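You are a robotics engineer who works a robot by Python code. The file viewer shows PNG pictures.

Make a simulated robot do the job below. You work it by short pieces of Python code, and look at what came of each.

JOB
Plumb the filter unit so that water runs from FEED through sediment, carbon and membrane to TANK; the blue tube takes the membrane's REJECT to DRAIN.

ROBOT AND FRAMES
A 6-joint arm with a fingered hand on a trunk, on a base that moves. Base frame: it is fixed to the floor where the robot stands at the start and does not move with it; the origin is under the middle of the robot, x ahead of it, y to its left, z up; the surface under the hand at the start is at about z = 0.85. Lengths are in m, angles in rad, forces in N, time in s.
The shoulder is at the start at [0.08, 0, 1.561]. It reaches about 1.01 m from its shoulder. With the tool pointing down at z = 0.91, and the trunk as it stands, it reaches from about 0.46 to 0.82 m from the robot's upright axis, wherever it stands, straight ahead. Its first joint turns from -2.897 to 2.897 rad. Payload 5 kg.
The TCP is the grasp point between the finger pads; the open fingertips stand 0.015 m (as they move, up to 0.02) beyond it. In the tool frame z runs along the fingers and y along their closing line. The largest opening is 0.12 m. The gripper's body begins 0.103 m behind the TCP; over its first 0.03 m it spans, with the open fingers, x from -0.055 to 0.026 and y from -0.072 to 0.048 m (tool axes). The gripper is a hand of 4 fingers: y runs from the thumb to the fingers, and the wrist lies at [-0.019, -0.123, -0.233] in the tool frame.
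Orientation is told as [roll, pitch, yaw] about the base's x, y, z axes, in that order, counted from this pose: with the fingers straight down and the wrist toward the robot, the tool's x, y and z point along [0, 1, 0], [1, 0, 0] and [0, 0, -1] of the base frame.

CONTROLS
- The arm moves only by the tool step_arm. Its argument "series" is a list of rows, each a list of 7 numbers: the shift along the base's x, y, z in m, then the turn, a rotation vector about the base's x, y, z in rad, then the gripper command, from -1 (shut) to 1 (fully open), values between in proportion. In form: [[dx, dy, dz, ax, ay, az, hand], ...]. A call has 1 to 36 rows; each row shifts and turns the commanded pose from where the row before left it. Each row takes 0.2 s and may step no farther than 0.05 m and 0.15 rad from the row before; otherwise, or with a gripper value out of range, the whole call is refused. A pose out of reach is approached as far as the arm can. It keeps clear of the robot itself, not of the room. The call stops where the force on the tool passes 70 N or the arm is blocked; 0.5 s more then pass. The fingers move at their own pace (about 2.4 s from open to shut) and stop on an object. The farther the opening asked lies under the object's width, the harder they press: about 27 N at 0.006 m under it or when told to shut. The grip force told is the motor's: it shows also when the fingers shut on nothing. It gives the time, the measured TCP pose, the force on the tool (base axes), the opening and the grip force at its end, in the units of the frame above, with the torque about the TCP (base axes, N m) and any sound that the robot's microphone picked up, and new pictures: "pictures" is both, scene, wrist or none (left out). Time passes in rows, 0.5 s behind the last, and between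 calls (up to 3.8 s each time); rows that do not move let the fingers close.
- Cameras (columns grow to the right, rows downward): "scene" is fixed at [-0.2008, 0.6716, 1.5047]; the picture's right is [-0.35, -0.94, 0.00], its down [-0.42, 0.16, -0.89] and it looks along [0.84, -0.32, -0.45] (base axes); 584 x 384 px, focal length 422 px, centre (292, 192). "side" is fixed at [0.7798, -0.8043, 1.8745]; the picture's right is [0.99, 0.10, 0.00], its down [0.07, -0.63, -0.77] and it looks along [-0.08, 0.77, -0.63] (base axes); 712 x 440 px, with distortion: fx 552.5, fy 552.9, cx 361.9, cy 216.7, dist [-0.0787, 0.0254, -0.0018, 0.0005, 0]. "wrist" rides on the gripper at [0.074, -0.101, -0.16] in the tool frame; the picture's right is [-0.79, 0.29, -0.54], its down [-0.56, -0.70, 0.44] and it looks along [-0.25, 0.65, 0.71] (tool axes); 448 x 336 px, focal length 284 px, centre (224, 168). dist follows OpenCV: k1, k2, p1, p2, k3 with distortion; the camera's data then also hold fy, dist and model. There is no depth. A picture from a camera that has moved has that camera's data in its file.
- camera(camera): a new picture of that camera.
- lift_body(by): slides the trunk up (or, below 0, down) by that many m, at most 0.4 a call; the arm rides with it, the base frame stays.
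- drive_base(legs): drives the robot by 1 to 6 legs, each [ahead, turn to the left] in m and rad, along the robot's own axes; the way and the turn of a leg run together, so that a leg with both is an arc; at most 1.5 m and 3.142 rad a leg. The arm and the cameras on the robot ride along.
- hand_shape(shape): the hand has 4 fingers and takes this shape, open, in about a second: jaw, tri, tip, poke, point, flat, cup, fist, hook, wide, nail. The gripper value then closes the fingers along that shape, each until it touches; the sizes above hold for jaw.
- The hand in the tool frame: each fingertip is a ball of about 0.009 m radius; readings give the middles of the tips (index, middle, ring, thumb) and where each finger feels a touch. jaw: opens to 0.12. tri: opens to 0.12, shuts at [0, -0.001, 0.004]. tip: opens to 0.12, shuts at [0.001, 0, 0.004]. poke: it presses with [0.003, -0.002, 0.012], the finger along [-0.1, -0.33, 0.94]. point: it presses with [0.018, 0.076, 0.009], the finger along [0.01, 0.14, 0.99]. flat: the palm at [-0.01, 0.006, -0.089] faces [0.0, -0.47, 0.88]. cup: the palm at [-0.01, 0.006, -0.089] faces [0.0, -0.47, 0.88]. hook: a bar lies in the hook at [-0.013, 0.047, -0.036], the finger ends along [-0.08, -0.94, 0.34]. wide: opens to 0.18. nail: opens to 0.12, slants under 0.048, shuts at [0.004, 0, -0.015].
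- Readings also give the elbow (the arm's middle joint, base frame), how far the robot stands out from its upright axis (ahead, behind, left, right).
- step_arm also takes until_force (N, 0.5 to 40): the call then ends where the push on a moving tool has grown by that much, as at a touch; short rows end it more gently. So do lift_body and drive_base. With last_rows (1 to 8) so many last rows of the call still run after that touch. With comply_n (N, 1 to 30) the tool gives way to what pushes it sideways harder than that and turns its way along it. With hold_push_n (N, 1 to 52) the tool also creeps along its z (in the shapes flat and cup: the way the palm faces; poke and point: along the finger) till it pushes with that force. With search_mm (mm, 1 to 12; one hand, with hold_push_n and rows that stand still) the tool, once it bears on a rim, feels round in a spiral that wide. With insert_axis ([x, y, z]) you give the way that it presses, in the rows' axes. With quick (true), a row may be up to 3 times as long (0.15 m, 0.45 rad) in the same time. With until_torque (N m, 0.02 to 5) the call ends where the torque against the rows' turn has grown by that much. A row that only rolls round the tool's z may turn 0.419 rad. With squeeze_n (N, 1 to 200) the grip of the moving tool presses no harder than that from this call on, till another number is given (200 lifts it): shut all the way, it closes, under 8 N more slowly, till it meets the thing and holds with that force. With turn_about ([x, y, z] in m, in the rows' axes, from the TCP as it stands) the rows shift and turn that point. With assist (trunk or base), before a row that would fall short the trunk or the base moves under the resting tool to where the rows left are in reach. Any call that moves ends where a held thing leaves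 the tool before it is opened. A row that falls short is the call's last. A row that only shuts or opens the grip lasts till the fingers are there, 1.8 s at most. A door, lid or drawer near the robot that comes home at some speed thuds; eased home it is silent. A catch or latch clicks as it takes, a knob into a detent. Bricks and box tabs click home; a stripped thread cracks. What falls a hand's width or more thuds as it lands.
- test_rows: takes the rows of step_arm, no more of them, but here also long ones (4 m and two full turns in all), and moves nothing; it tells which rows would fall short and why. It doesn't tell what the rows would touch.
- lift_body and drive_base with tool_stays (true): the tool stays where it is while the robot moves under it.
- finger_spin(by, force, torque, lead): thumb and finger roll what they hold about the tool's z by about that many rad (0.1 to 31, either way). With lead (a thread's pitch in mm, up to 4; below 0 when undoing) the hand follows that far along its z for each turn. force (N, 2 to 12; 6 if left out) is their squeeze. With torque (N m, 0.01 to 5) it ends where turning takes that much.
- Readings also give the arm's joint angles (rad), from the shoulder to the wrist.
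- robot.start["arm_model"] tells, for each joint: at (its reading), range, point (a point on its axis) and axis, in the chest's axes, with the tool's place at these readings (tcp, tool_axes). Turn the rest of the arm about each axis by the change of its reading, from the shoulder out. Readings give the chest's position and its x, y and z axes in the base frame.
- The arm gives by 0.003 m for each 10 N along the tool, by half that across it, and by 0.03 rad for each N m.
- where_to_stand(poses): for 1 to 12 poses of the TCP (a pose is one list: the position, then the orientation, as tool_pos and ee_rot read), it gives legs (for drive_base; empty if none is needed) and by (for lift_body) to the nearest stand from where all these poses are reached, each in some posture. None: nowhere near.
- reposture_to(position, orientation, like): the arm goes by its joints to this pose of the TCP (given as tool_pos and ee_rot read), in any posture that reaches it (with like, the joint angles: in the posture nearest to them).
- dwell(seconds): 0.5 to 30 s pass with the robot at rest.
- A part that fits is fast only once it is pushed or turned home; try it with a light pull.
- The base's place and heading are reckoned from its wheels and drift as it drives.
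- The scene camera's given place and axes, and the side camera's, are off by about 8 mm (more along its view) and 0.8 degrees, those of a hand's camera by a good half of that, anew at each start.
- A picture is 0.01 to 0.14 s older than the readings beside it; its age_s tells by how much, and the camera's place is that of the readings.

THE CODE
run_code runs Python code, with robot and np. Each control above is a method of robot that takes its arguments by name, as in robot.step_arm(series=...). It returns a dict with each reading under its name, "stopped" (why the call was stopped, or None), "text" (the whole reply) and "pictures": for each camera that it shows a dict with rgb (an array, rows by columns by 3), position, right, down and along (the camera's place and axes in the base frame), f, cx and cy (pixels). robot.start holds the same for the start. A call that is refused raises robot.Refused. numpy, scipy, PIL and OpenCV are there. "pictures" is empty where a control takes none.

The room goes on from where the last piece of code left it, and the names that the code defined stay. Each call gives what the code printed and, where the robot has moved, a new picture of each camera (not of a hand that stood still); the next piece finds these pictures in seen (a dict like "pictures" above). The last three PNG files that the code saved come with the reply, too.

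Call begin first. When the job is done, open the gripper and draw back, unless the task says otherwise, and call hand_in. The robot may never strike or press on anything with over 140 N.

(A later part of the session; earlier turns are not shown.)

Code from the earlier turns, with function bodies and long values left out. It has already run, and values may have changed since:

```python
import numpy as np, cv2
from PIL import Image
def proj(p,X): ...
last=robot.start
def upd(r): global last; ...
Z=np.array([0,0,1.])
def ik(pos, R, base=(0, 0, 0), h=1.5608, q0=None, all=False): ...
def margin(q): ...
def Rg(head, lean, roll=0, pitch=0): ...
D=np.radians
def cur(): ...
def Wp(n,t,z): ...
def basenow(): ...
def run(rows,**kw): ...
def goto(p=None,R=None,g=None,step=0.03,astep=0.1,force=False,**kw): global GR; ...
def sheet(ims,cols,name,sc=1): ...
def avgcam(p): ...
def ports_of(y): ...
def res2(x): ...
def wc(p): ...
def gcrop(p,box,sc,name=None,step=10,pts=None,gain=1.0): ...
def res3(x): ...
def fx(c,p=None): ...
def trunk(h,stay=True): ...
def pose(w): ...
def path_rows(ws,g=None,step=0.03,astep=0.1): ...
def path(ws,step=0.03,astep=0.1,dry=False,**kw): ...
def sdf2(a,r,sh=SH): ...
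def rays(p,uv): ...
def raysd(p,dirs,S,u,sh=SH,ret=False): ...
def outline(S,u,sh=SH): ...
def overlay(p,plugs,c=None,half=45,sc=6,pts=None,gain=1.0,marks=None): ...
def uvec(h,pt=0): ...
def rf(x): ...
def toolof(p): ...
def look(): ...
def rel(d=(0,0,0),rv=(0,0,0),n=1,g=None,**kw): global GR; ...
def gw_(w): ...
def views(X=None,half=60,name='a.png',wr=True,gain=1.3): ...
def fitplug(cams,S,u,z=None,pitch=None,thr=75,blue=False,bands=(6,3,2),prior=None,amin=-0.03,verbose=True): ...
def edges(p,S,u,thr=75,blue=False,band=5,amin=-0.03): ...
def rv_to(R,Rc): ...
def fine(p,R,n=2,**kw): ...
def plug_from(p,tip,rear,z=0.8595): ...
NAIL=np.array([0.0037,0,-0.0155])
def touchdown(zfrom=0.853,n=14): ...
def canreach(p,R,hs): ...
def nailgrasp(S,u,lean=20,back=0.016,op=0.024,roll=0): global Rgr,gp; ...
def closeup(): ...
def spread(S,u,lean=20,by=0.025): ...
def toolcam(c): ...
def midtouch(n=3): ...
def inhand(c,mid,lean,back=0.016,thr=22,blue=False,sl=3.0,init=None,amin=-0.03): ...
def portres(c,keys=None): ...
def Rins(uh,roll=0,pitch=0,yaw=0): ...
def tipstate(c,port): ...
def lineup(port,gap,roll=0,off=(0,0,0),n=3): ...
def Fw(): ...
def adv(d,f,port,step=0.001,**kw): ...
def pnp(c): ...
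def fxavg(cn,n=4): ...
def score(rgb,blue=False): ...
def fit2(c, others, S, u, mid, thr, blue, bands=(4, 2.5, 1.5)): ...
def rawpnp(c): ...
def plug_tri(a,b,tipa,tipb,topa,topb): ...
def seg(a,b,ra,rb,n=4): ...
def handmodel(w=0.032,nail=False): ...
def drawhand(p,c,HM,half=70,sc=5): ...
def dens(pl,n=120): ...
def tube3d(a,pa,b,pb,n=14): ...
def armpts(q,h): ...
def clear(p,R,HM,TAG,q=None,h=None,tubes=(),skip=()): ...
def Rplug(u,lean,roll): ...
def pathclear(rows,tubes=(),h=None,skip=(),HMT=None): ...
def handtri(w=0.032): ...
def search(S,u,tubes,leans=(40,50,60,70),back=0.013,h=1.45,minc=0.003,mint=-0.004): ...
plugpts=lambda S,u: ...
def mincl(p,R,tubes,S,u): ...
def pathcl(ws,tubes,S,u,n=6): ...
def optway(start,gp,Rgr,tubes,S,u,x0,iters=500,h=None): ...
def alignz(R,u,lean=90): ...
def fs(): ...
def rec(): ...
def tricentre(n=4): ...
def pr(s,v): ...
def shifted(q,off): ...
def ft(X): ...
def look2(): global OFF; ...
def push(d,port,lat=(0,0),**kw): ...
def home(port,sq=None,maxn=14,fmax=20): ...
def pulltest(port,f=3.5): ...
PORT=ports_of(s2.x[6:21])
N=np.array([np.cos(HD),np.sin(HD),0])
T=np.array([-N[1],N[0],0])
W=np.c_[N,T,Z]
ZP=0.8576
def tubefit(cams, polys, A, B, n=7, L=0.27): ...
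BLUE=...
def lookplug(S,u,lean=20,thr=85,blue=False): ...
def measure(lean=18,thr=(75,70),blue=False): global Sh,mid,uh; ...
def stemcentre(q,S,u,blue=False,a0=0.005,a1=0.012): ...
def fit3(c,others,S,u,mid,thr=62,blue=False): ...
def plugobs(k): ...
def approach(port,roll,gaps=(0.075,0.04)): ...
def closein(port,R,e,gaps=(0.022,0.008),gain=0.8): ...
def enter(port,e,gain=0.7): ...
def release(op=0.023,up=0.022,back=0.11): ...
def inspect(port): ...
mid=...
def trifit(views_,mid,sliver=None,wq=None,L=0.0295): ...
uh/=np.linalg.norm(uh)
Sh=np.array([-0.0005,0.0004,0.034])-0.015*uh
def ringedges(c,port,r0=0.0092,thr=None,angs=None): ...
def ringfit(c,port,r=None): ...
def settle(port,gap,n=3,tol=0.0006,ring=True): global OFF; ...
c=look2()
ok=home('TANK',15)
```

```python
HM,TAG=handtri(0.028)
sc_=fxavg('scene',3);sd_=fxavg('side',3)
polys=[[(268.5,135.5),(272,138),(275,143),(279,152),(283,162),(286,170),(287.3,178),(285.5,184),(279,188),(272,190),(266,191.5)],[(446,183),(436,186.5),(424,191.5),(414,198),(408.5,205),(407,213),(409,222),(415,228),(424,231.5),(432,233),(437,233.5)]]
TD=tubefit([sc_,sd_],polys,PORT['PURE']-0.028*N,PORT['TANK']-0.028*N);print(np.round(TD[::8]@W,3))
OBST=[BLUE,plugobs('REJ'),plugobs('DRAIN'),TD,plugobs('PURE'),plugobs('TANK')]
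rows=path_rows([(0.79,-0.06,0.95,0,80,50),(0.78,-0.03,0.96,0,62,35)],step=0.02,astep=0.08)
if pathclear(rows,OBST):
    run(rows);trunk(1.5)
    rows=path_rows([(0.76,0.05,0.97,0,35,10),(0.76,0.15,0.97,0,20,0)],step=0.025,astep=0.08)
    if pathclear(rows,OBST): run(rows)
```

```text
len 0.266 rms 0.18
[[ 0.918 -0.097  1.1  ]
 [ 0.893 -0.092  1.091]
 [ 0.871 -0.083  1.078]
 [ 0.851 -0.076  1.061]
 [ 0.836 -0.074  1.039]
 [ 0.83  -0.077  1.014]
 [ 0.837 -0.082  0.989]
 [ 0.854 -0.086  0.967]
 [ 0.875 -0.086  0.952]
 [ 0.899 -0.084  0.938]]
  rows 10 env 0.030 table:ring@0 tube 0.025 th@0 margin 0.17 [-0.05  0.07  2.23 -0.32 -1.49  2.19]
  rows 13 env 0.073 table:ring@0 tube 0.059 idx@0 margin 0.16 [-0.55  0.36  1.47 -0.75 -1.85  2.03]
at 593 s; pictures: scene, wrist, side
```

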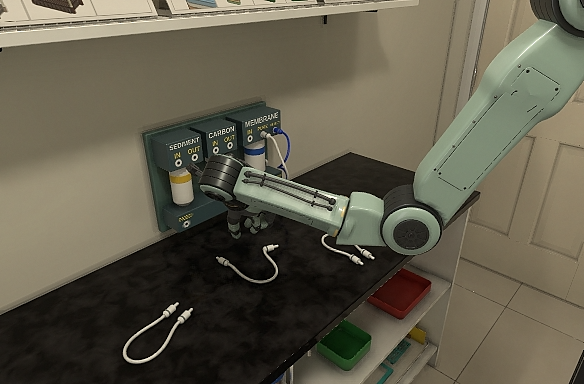

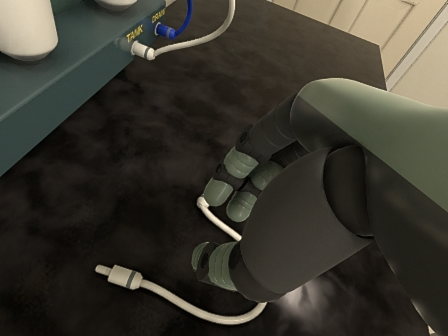

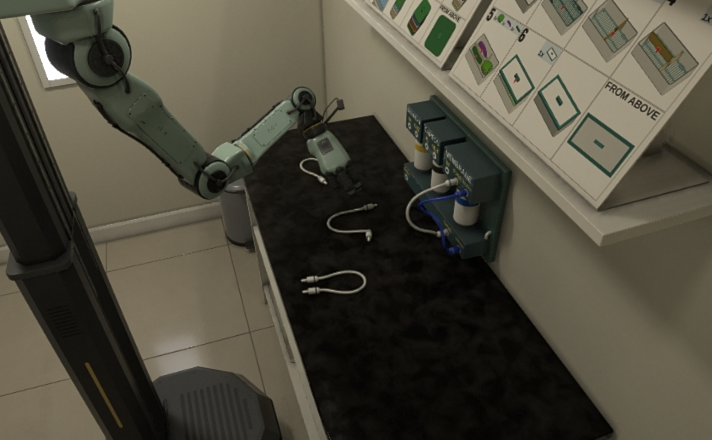

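```python
upd(robot.hand_shape(shape='nail'));GR=1;rel(n=2,g=gw_(0.024));fs()
HM,TAG=handmodel(0.012,nail=True)
for ln in (15,20,25):
    uh_=np.array([np.cos(D(ln)),0,np.sin(D(ln))]);tip_=NAIL+0.0315*uh_
    for port in ('FEED','SIN'):
        R=Rins(uh_,0);p=PORT[port]+0.015*N-R@tip_
        q=ik(p,R,basenow()[0],1.52)
        print(ln,port,clear(p,R,HM,TAG,q,1.52,OBST),canreach(p,R,[1.4,1.45,1.5,1.55]))
c=look();S,u=plug_from(c,(95,268.5),(143,282.5),z=ZP)
S,u,E=fitplug([c],S,u,z=ZP,pitch=0,thr=85,bands=(6,3,2))
trunk(1.54)
S,u=lookplug(S,u)
```

```text
gf 0.1 w 0.0243 idx [0.0043, 0.0209, -0.0151] mid [-0.0111, -0.0045, -0.0562] th [0.0022, -0.0213, -0.017] touch [None, None, None, None] F [-0.2  0.1  0.1]
15 FEED ((np.float64(0.004307369392960513), 'bar:idx'), (np.float64(0.21004737106516042), np.str_('idx'))) [(1.4, None), (1.45, None), (1.5, None), (1.55, None)]
15 SIN ((np.float64(0.004359340933017829), 'heads:idx'), (np.float64(0.22285787788164174), np.str_('ring'))) [(1.4, np.float64(0.1)), (1.45, np.float64(0.18)), (1.5, np.float64(0.28)), (1.55, np.float64(0.41))]
20 FEED ((np.float64(0.0053507516006869975), 'bar:idx'), (np.float64(0.2099889366113985), np.str_('idx'))) [(1.4, np.float64(0.47)), (1.45, None), (1.5, None), (1.55, None)]
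20 SIN ((np.float64(0.005402723140744425), 'heads:idx'), (np.float64(0.22173529536773923), np.str_('ring'))) [(1.4, np.float64(0.12)), (1.45, np.float64(0.2)), (1.5, np.float64(0.29)), (1.55, np.float64(0.41))]
25 FEED ((np.float64(0.005535304134054073), 'bar:idx'), (np.float64(0.20990663190229883), np.str_('idx'))) [(1.4, np.float64(0.49)), (1.45, None), (1.5, None), (1.55, None)]
25 SIN ((np.float64(0.0055872756741115), 'heads:idx'), (np.float64(0.22066565398419105), np.str_('ring'))) [(1.4, np.float64(0.16)), (1.45, np.float64(0.23)), (1.5, np.float64(0.32)), (1.55, np.float64(0.43))]
fit n [216] rms 0.19 S [0.832  0.1739 0.8576] head 3.7 pitch 0.0
  rows 5 env 0.041 table:th@4 tube 9.000  margin 0.30 [-0.55  0.47  0.93 -0.72 -1.48  2.28]
fit n [261] rms 0.25 S [0.8327 0.1739 0.8577] head 3.6 pitch 0.0
at 600 s; pictures: scene, wrist, side, a.png
```

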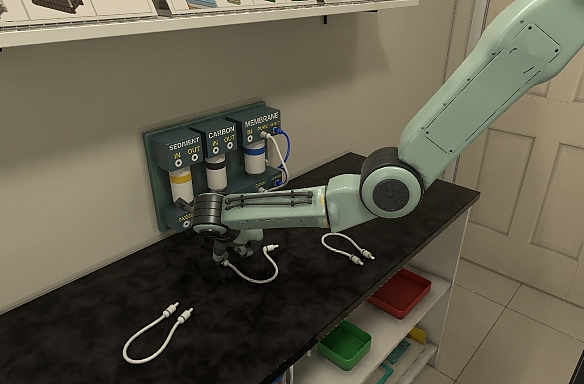

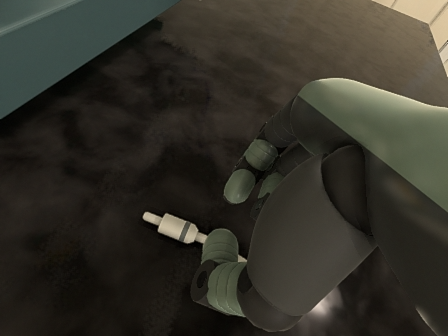

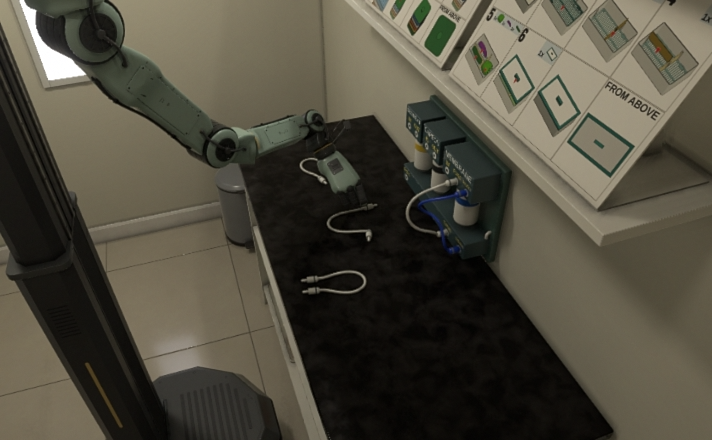

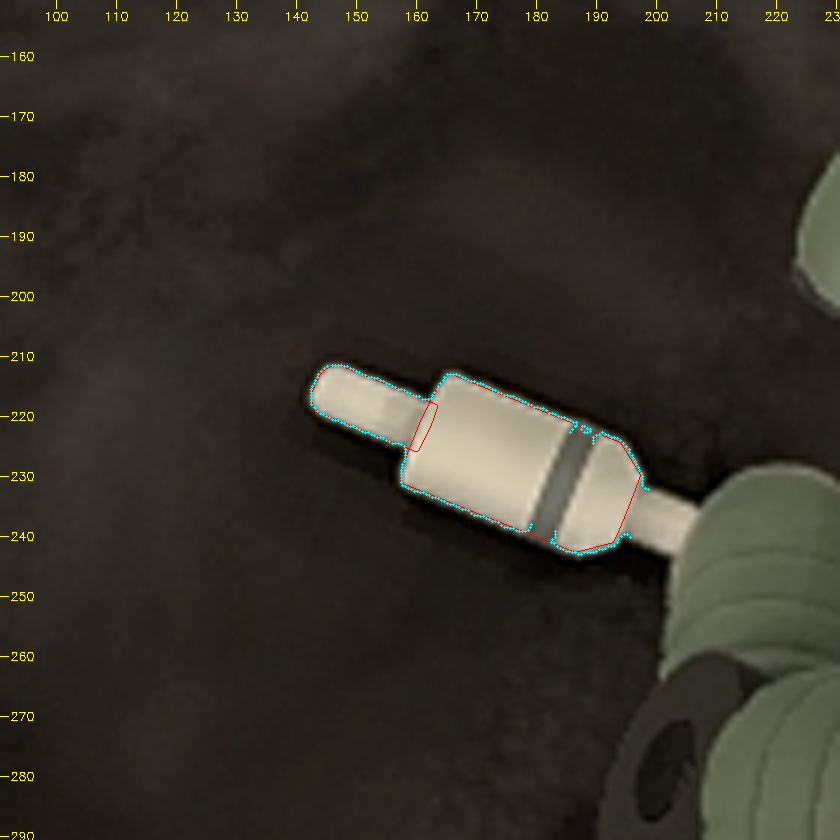

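```python
hd=np.arctan2(u[1],u[0]);Rt=Rg(hd,D(20));print(canreach(S-0.0165*u-Rt@NAIL,Rt,[1.35,1.4,1.45,1.5,1.54]))
uh_=np.array([np.cos(D(18)),0,np.sin(D(18))]);R=Rins(uh_,0)
for gap in (0.1,0.075,0.04,-0.02): print(gap,canreach(PORT['FEED']-gap*N-R@(NAIL+0.0315*uh_),R,[1.28,1.32,1.35,1.38,1.4]))
trunk(1.45)
c=nailgrasp(S,u,back=0.0165)
Image.fromarray(overlay(c,[(S,u)],half=50,sc=6,gain=1.3)).save('a.png')
```

```text
[(1.35, np.float64(0.24)), (1.4, np.float64(0.34)), (1.45, np.float64(0.46)), (1.5, np.float64(0.6)), (1.54, None)]
0.1 [(1.28, np.float64(-0.06)), (1.32, np.float64(0.0)), (1.35, np.float64(0.05)), (1.38, np.float64(0.11)), (1.4, np.float64(0.15))]
0.075 [(1.28, np.float64(-0.02)), (1.32, np.float64(0.05)), (1.35, np.float64(0.1)), (1.38, np.float64(0.16)), (1.4, np.float64(0.2))]
0.04 [(1.28, np.float64(0.06)), (1.32, np.float64(0.12)), (1.35, np.float64(0.18)), (1.38, np.float64(0.24)), (1.4, np.float64(0.28))]
-0.02 [(1.28, np.float64(0.22)), (1.32, np.float64(0.29)), (1.35, np.float64(0.37)), (1.38, np.float64(0.43)), (1.4, None)]
  err [ 0.0038  0.0004 -0.0001] 0.003
STOPPED stopped in row 10: the force on the tool changed by as much as was asked; the commanded pose now lies on the row's line, as far along as the tool got
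err [-0.0007 -0.0011  0.0023] touch [None, None, None, [-0.0023, -0.0146, -0.0071]]
at 607 s; pictures: scene, wrist, side, a.png
```

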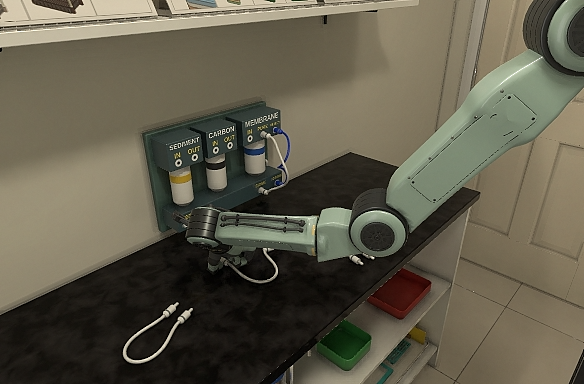

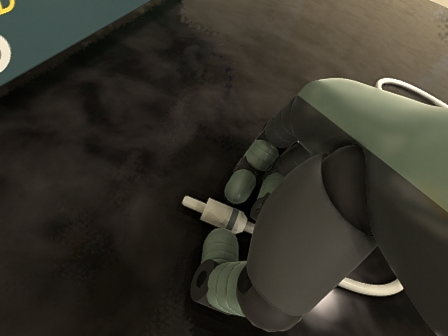

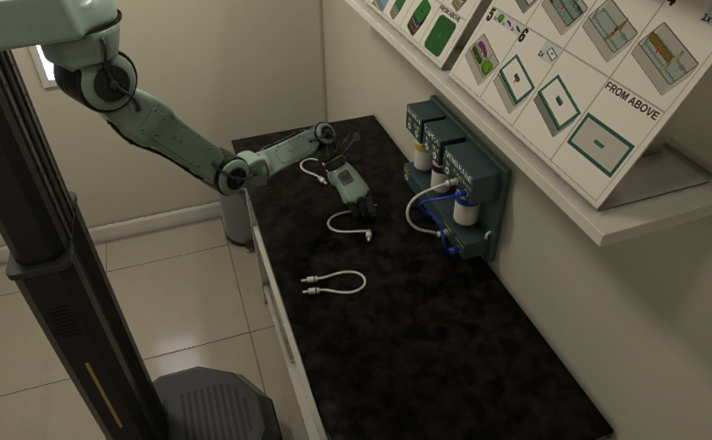

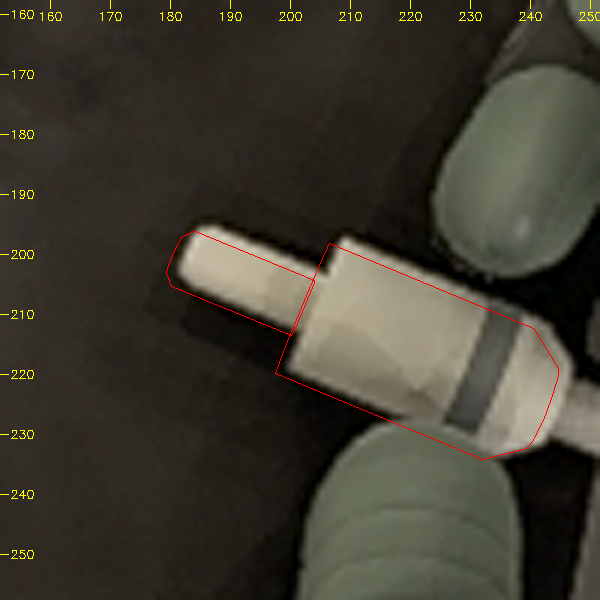

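```python
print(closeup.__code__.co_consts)
def closeup(sq=12):
    ims=[]
    rel(n=4,g=-1,squeeze_n=5,hold_push_n=3);fs();ims.append(look())
    rel([0,0,0.010],n=4);fs();ims.append(look())
    if not last['stopped']: rel(n=5,squeeze_n=sq);fs()
    ims.append(look())
    sheet([overlay(x,[],c=(222,215),half=50,sc=5,gain=1.4) for x in ims],3,'b.png')
closeup()
```

```text
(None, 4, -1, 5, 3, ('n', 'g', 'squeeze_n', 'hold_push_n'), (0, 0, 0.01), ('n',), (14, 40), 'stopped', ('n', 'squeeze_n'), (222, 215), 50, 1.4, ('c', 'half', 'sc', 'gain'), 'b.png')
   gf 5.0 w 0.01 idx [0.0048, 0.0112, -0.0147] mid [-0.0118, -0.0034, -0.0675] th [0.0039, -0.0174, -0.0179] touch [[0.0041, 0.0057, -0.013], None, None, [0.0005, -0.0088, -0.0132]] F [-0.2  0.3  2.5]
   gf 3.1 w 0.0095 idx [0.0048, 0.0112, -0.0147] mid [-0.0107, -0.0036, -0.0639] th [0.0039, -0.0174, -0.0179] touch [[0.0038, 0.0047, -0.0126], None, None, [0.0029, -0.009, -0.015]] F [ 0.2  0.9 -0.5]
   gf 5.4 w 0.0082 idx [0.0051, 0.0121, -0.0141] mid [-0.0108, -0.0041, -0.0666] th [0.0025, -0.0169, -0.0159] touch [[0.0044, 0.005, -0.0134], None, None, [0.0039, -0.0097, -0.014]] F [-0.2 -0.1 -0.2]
at 611 s; pictures: scene, wrist, side, b.png
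```

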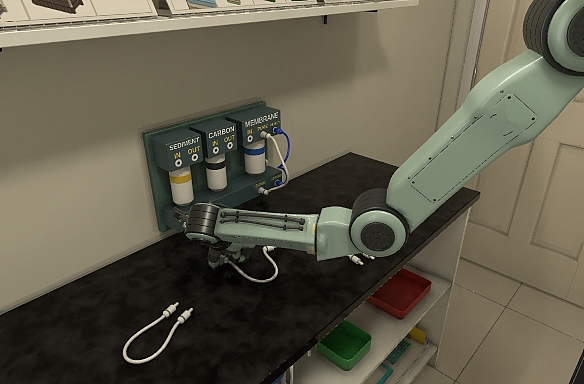

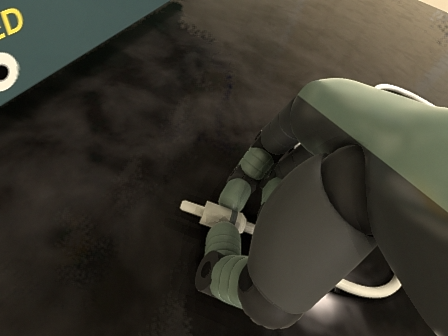

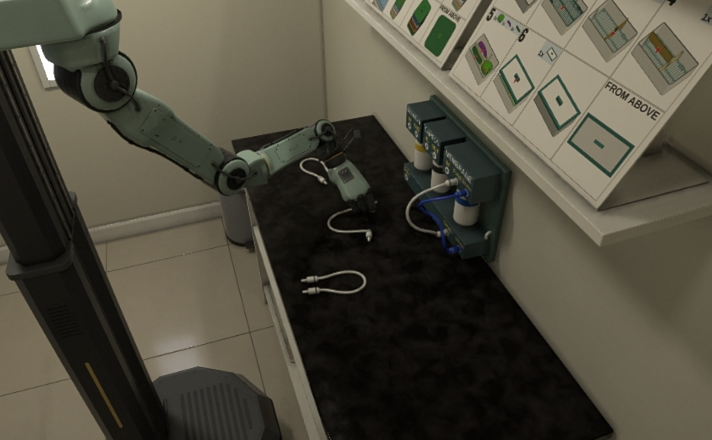

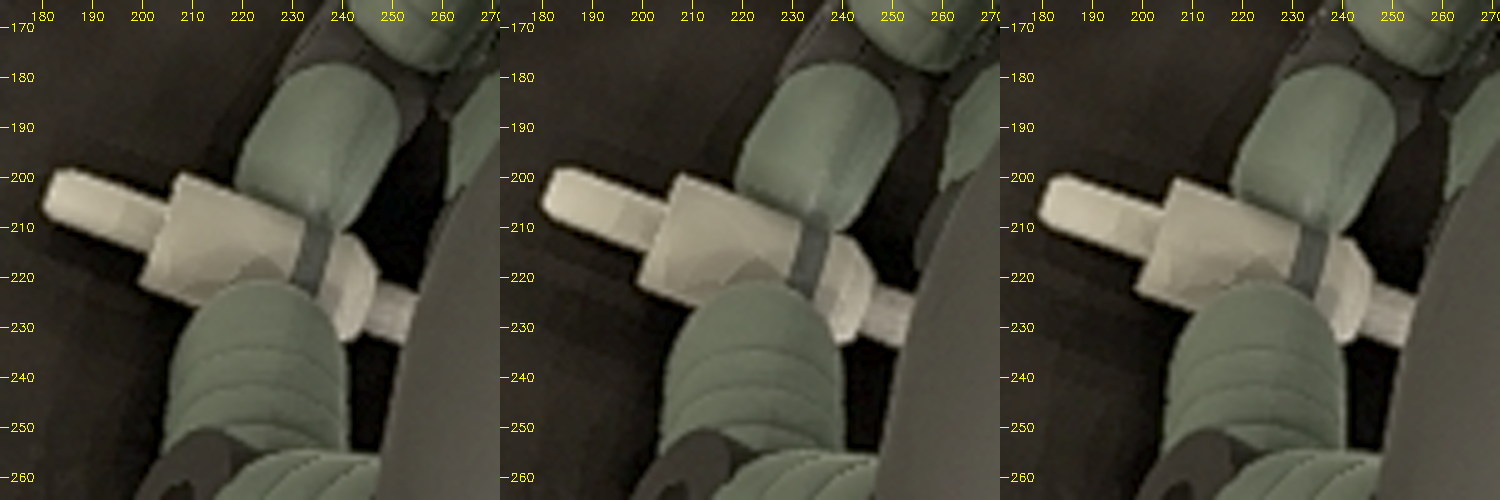

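```python
rel(n=4);fs()
rel(n=5,squeeze_n=14);fs()
rel(n=5,squeeze_n=40);fs()
c=look();Image.fromarray(overlay(c,[],c=(222,215),half=50,sc=5,gain=1.4)).save('b.png')
```

```text
gf 5.1 w 0.0082 idx [0.0051, 0.0121, -0.0141] mid [-0.0108, -0.0041, -0.0666] th [0.0025, -0.0169, -0.0159] touch [[0.0041, 0.0051, -0.0123], None, None, [0.0031, -0.009, -0.0141]] F [-0.  -0.1 -0.2]
   gf 6.3 w 0.0081 idx [0.0051, 0.0121, -0.0141] mid [-0.0107, -0.0024, -0.0684] th [0.0027, -0.0174, -0.0172] touch [[0.0044, 0.005, -0.0126], None, None, [0.0028, -0.0097, -0.0149]] F [-0.3  0.2 -0.2]
   gf 12.1 w 0.0067 idx [0.0051, 0.0111, -0.0142] mid [-0.0107, -0.0024, -0.0684] th [0.0031, -0.0167, -0.017] touch [[0.0036, 0.0048, -0.0132], None, None, [0.0032, -0.0095, -0.0136]] F [ 0. -0. -0.]
at 614 s; pictures: scene, wrist, side, b.png
```

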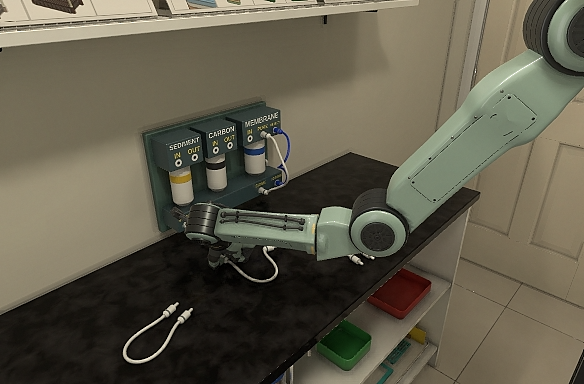

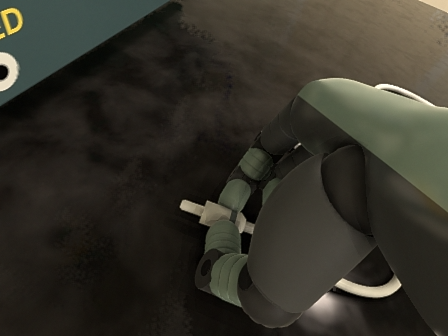

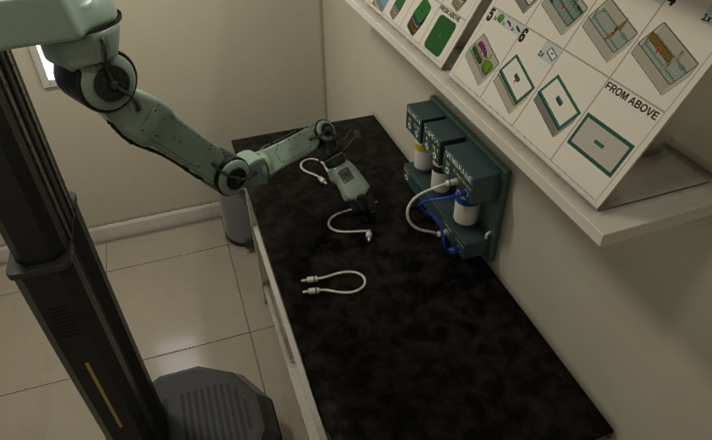

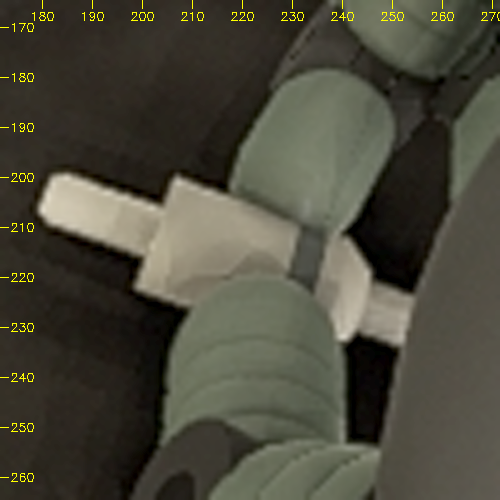

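```python
def closeup():
    ims=[]
    rel(n=4,g=-1,squeeze_n=5,hold_push_n=3);fs();ims.append(look())
    rel([0,0,0.010],n=4);fs();ims.append(look())
    for sq in (14,40):
        if last['stopped']: break
        rel(n=5,squeeze_n=sq);fs()
    ims.append(look())
    sheet([overlay(x,[],c=(222,215),half=50,sc=5,gain=1.4) for x in ims],3,'b.png')
rows=path_rows([(0.825,0.18,0.885,0,20),(0.85,0.19,0.915,-8,20)],step=0.008,astep=0.05)
if pathclear(rows,OBST):
    run(rows);trunk(1.38);fs()
    c,sd_=measure();Sh,uh=fit3(c,[sd_],Sh,uh,mid)
```

```text
rows 11 env 0.012 table:th@0 tube 0.208 idx@0 margin 0.30 [-0.53  0.73  0.81 -0.7  -1.71  2.32]
   gf 11.7 w 0.0067 idx [0.0051, 0.0111, -0.0142] mid [-0.0107, -0.0024, -0.0684] th [0.0031, -0.0167, -0.017] touch [[0.0038, 0.0052, -0.0126], None, None, [0.0032, -0.0086, -0.0141]] F [-0.6  0.1 -1.4]
  pnp ['FEED'] ports off mm [ 0.4  1.3 -0.6] sd [0.5 0.7 1.2] res [ 0. -0.]
in hand S [ 0.0185 -0.0036 -0.0082] lean 18.1 yaw -3.9 back 0.0161 n 238
in hand S [ 0.0185 -0.0036 -0.0082] lean 18.3 yaw -3.8 back 0.0161 n [239, 0] off mid [ 0.0001  0.0007 -0.0002]
   stem offset px 0.05 width 2.9 peak 70 bg 15 13
   stem offset px -0.05 width 2.9 peak 70 bg 15 13
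in hand S [ 0.0186 -0.0036 -0.0082] lean 18.3 yaw -4.3 back 0.0162 off mid [ 0.0001  0.0005 -0.0002]
at 620 s; pictures: scene, wrist, side, a.png
```

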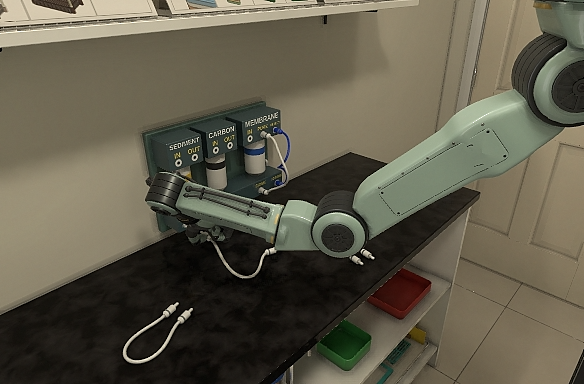

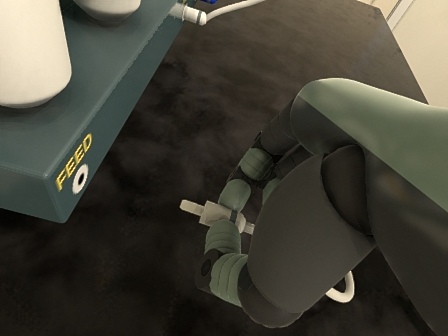

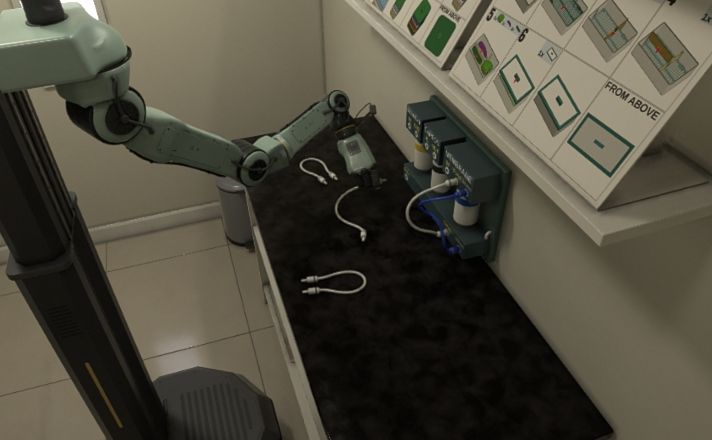

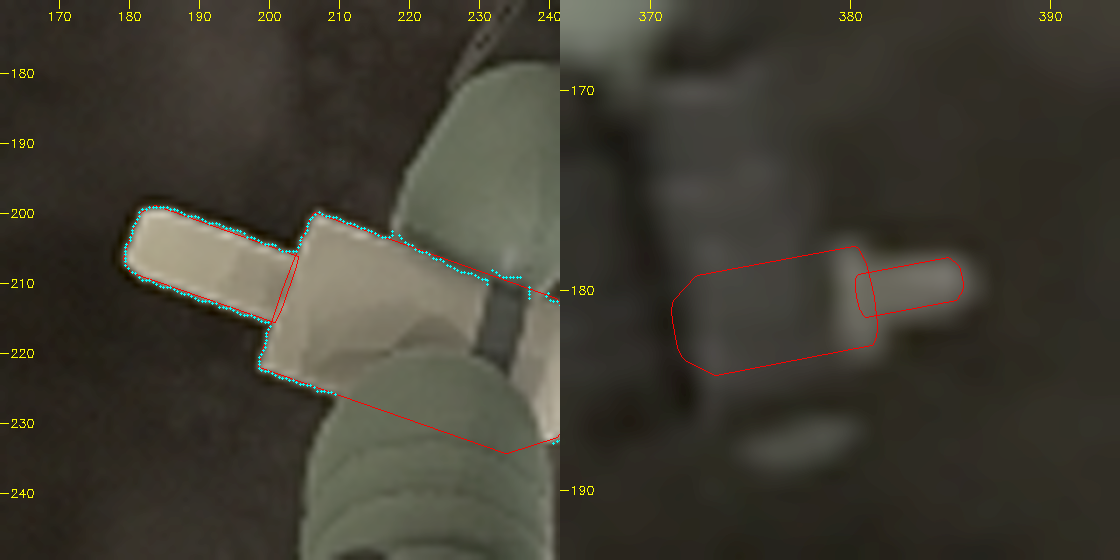

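```python
trunk(1.36)
c,e,R=approach('FEED',0,gaps=(0.055,0.025))
pf=PORT['FEED']+0.022*N-R@(Sh+0.015*uh);print(canreach(pf,R,[last['chest position'][2]]))
rel(Wp(-0.008-e[0],-e[1]*0.8,-e[2]*0.8),n=4,until_force=3)
c,e=settle('FEED',0.007)
Image.fromarray(overlay(c,[(c['tp']+c['tR']@Sh,c['tR']@uh)],c=(190,205),half=45,sc=7,gain=1.3,marks=proj(c,PORT['FEED']))).save('a.png')
```

```text
rows 2 env 0.066 table:th@1 tube 0.213 idx@1 margin 0.11 [-0.51  0.74  1.07 -0.74 -1.88  2.06]
final clearance ((np.float64(0.003705911426988003), 'bar:th'), (np.float64(0.20848950762243923), np.str_('idx')))
  pnp ['FEED'] ports off mm [ 0.4  1.4 -0.6] sd [0.5 0.7 1.2] res [ 0. -0.]
  tip rel port (n,t,z) mm [-55.   -2.    1.2] head -0.1 pitch 0.1
  pnp ['FEED'] ports off mm [-0.1  0.2 -0.1] sd [0.3 0.8 1.3] res [-0. -0.]
  tip rel port (n,t,z) mm [-24.9   0.    0.6] head -0.2 pitch 0.2
[(1.3594, np.float64(0.37))]
  no ports
  tip rel port (n,t,z) mm [-7.9  0.7 -1.7] head -0.1 pitch 0.2
  no ports
  tip rel port (n,t,z) mm [-7.1  0.1 -0.6] head -0.1 pitch 0.2
  no ports
  tip rel port (n,t,z) mm [-8.   0.  -0.3] head -0.1 pitch 0.2
at 629 s; pictures: scene, wrist, side, a.png
```

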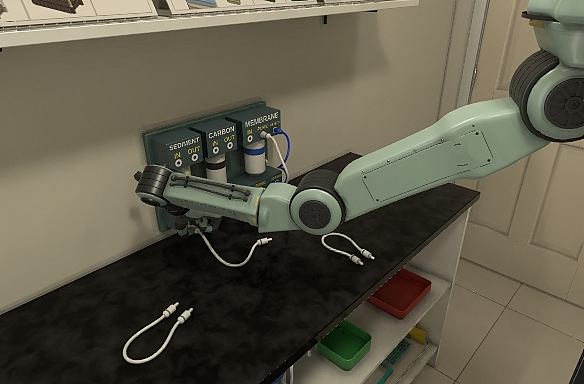

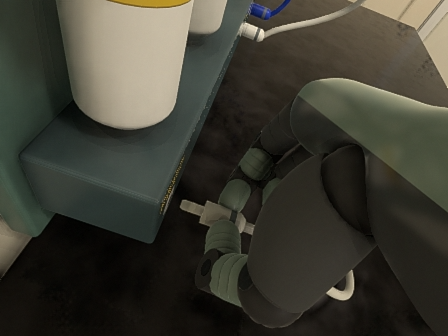

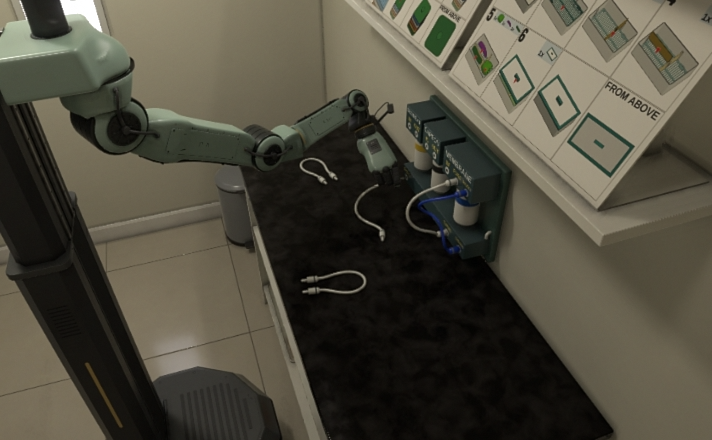

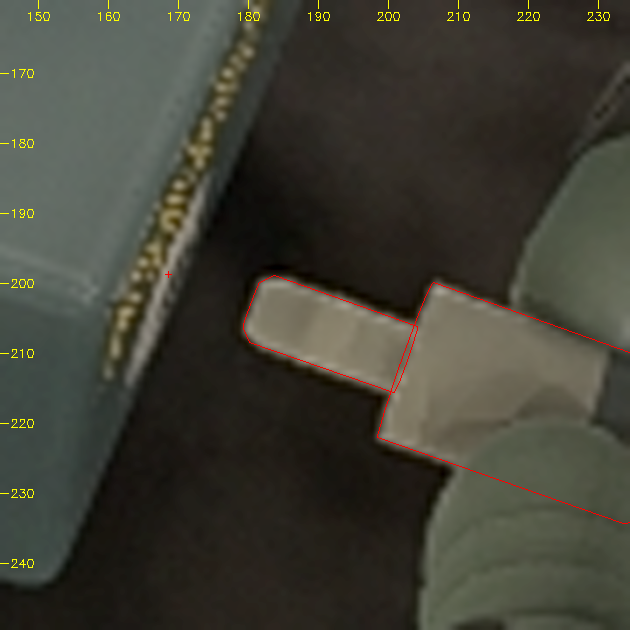

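```python
rel(N*0.018,n=18,until_force=2);c=look2();e=tipstate(c,'FEED');fs()
Image.fromarray(overlay(c,[(c['tp']+c['tR']@Sh,c['tR']@uh)],c=(195,208),half=45,sc=7,gain=1.3,marks=proj(c,PORT['FEED']))).save('a.png')
if e[0]>0.0028:
    ok=home('FEED',19);print(ok)
    if ok: pulltest('FEED')
    c=look2();Image.fromarray(overlay(c,[(PORT['FEED'],N)],c=(205,208),half=45,sc=7,gain=1.3)).save('b.png')
```

```text
STOPPED stopped in row 13: the force on the tool changed by as much as was asked; the commanded pose now lies on the row's line, as far along as the tool got
  no ports
  tip rel port (n,t,z) mm [ 4.6 -0.2  0.8] head -0.2 pitch 0.3
   gf 16.6 w 0.0067 idx [0.0058, 0.0114, -0.0155] mid [-0.0107, -0.0024, -0.0684] th [0.0032, -0.0157, -0.0159] touch [[0.0059, 0.0046, -0.0124], None, None, [0.0028, -0.0099, -0.0138]] F [-1.6 -0.   0.1]
  e [4.7 0.8 1. ] F [-2.4  0.2 -0.1] gf 13.7 touch [0.0042, 0.0048, -0.0132] None [0.0018, -0.0086, -0.0137] []
  e [ 7.2 -0.2 -0.1] F [-3.7 -0.5  0.1] gf 19.0 touch [0.0049, 0.0041, -0.0128] None [0.0029, -0.009, -0.0142] []
  e [ 9.  -0.6  0.4] F [-5.2 -3.4 -0.9] gf 18.6 touch [0.0102, 0.0053, -0.01] None [0.0036, -0.0096, -0.0127] []
  e [ 9.4 -0.4  0.3] F [-7.5 -1.1 -1. ] gf 18.4 touch [0.011, 0.0058, -0.0083] None [0.0072, -0.0096, -0.0117] []
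  e [11.4  0.1  0.4] F [-9.3 -1.3 -1. ] gf 19.2 touch [0.0136, 0.0057, -0.0075] None [0.0098, -0.0092, -0.0108] []
  e [14.8  1.6  0.7] F [-6.6  0.4  0.5] gf 19.2 touch [0.003, 0.0047, -0.0118] None [0.0066, -0.0083, -0.0116] []
  e [15.1  1.6  0.4] F [-8.6  1.6  2. ] gf 19.0 touch [0.0043, 0.005, -0.0118] None [0.0055, -0.0099, -0.0115] []
  e [15.8  0.7  0.9] F [-13.6   1.2   0.6] gf 19.4 touch [0.0041, 0.0048, -0.0119] None [0.0056, -0.0093, -0.012] []
  e [18.5  0.8  0.7] F [-10.5   2.2   1.4] gf 18.9 touch [0.0037, 0.005, -0.0127] None [0.0071, -0.0091, -0.0117] ['heard: snap']
  e [19.9  1.3  1.9] F [-10.1   2.3   2. ] gf 19.0 touch [0.0035, 0.0047, -0.0119] None [0.0064, -0.0088, -0.012] []
True
  e [19.5  1.3  2.2] F [-3.9  1.9  0.5] gf 19.1 touch [0.0034, 0.0047, -0.0122] None [0.0065, -0.0091, -0.0117] []
  e [19.8  1.   1.2] F [-0.7  3.   1.3] gf 19.6 touch [0.0044, 0.0054, -0.0125] None [0.0061, -0.0086, -0.0121] []
  e [19.2  0.9  1.1] F [3.  4.  1.6] gf 19.2 touch [0.0041, 0.0051, -0.0117] None [0.0069, -0.0093, -0.0128] []
  e [19.   0.6  1.5] F [7.4 4.3 0. ] gf 19.1 touch [0.0038, 0.0055, -0.0111] None [0.0083, -0.0086, -0.0115] []
HOLDS
  e [19.5  0.7  1.8] F [ 1.7  3.  -1.2] gf 18.8 touch [0.0027, 0.005, -0.0104] None [0.007, -0.0087, -0.0114] []
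  no ports
at 647 s; pictures: scene, wrist, side, a.png, b.png
```

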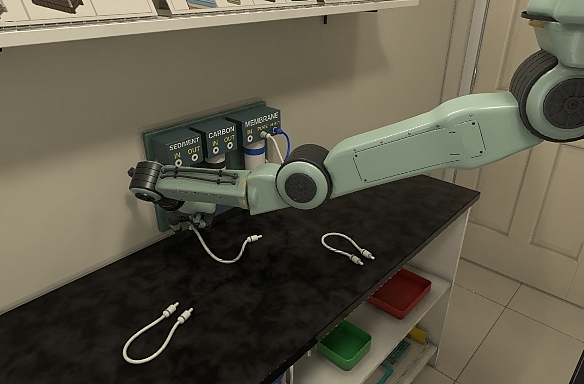

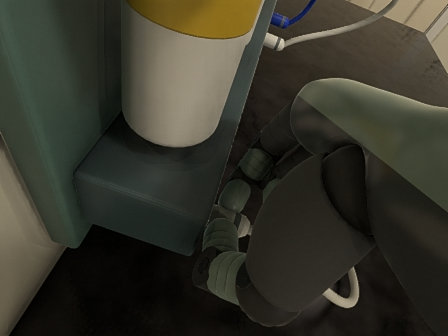

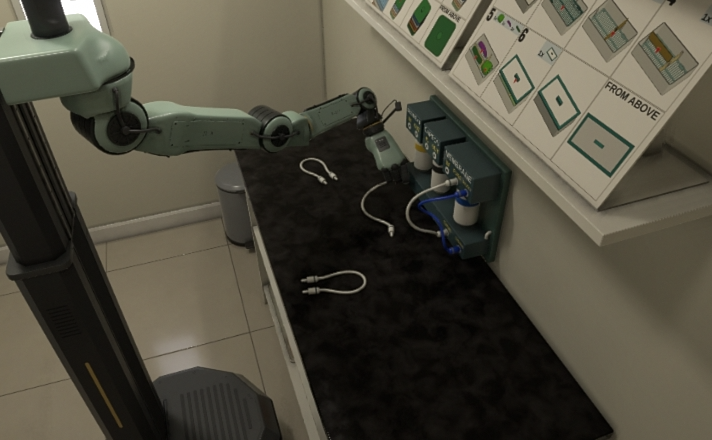

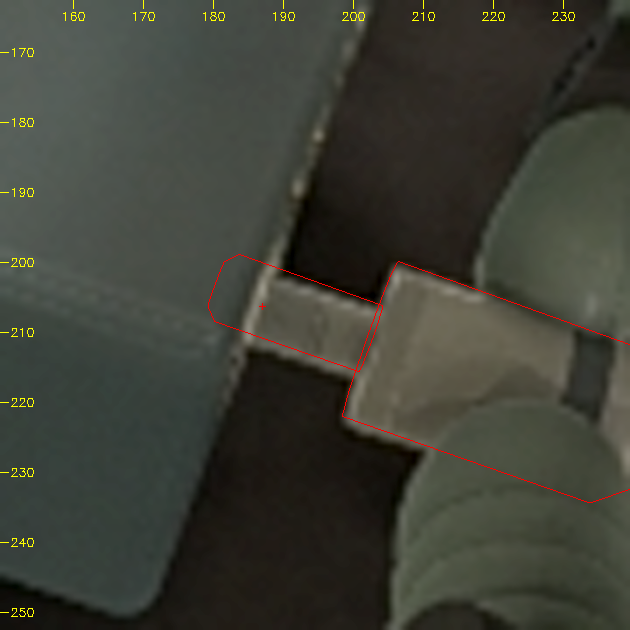

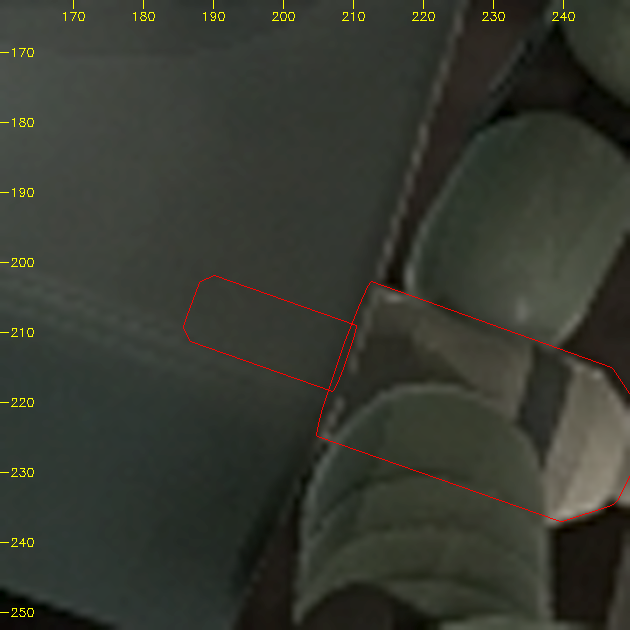

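```python
release(back=0.055);trunk(1.44)
p,R=cur();goto(p+Wp(-0.05,-0.03,0.02),R)
inspect('FEED');views(Wp(0.87,0.1,0.88),half=60)
```

```text
gf 0.0 w 0.0237 idx [0.0041, 0.022, -0.0139] mid [-0.0111, -0.0043, -0.0558] th [0.0033, -0.0224, -0.0162] touch [None, None, None, None] F [0.7 0.3 0.2]
  err [ 0.0009 -0.0011  0.003 ] 0.002
  no ports
at 656 s; pictures: scene, wrist, side, b.png, a.png
```

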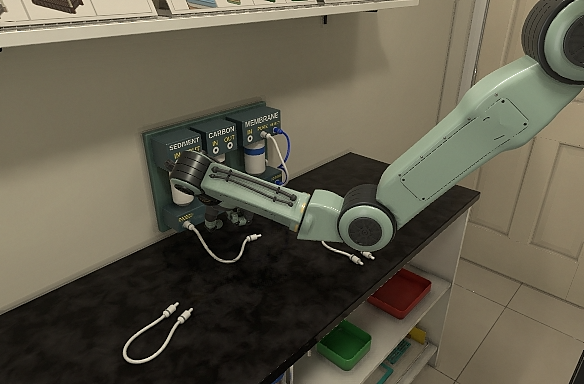

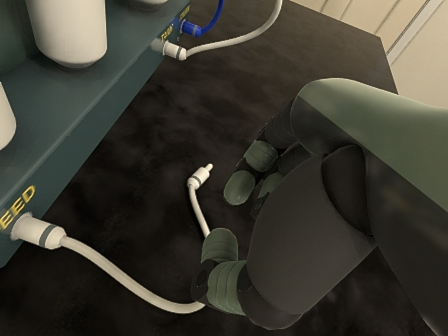

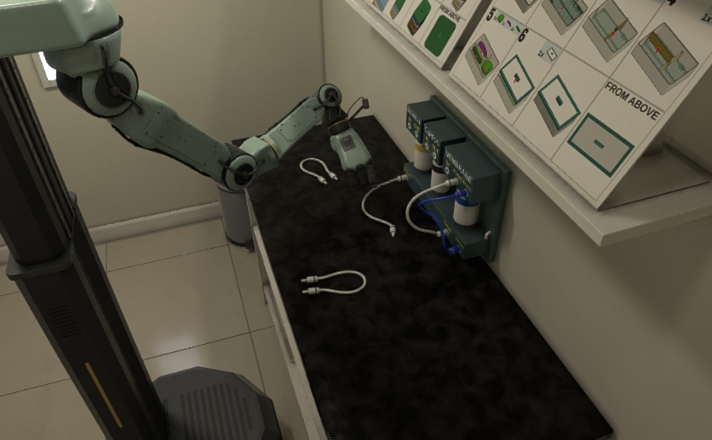

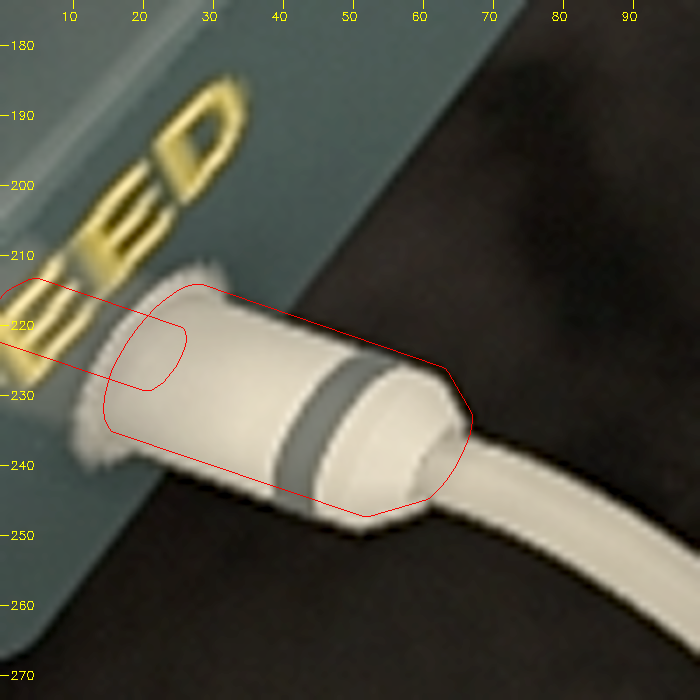

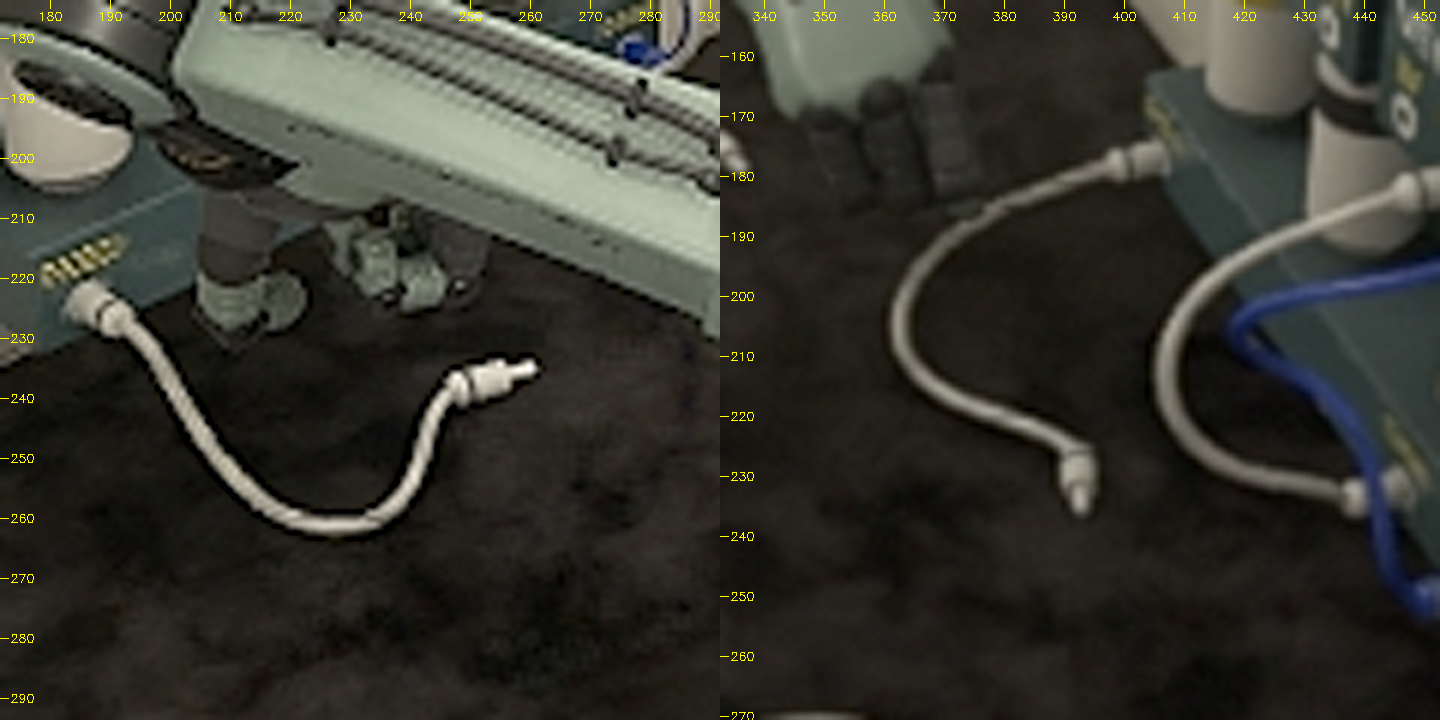

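```python
OBST.append(plugobs('FEED'))
c=look();S,u=plug_from(c,(211.5,164.5),(190,184),z=ZP)
S,u,E=fitplug([c],S,u,z=ZP,pitch=0,thr=85,bands=(5,3,2))
Image.fromarray(overlay(c,[(S,u)],pts=E[0],half=35,sc=9,gain=1.2)).save('a.png')
upd(robot.hand_shape(shape='poke'));GR=1;print(last['fingertips'],last['width'])
print(last['text'][:1500])
```

```text
fit n [125] rms 0.24 S [0.8436 0.0387 0.8576] head -108.8 pitch 0.0
[[0.0043, -0.002, 0.0034], [-0.0106, -0.0044, -0.0531], [-0.0327, -0.0084, -0.0609], [0.0201, 0.003, -0.0436]] 0.0
time: 657.5
tool_pos: [0.6793, 0.4876, 0.9577]
ee_rot: [0.322, -0.003, -1.208]
wrist_force: [0.3, 0.9, 0.0]
torque: [-0.02, 0.01, -0.02]
width: 0.0
gripper_force: 0.1
shape: poke
fingertips: [[0.0043, -0.002, 0.0034], [-0.0106, -0.0044, -0.0531], [-0.0327, -0.0084, -0.0609], [0.0201, 0.003, -0.0436]]
joint angles: [-0.504, 0.574, 0.0, 1.265, -0.747, -1.888, 2.028]
elbow: [0.348, 0.2979, 1.1193]
trunk travel left (down, up): [-0.719, 0.121]
robot x, y, heading: [0.1189, 0.063, 0.433]
stands out: [0.72, 0.296, 0.349, 0.338]
chest position: [0.1257, 0.0596, 1.4392]
chest axes: [[0.9073, 0.4204, 0.0], [-0.4204, 0.9073, -0.0002], [-0.0001, 0.0002, 1.0]]
at 657 s; pictures: scene, wrist, side, a.png
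```

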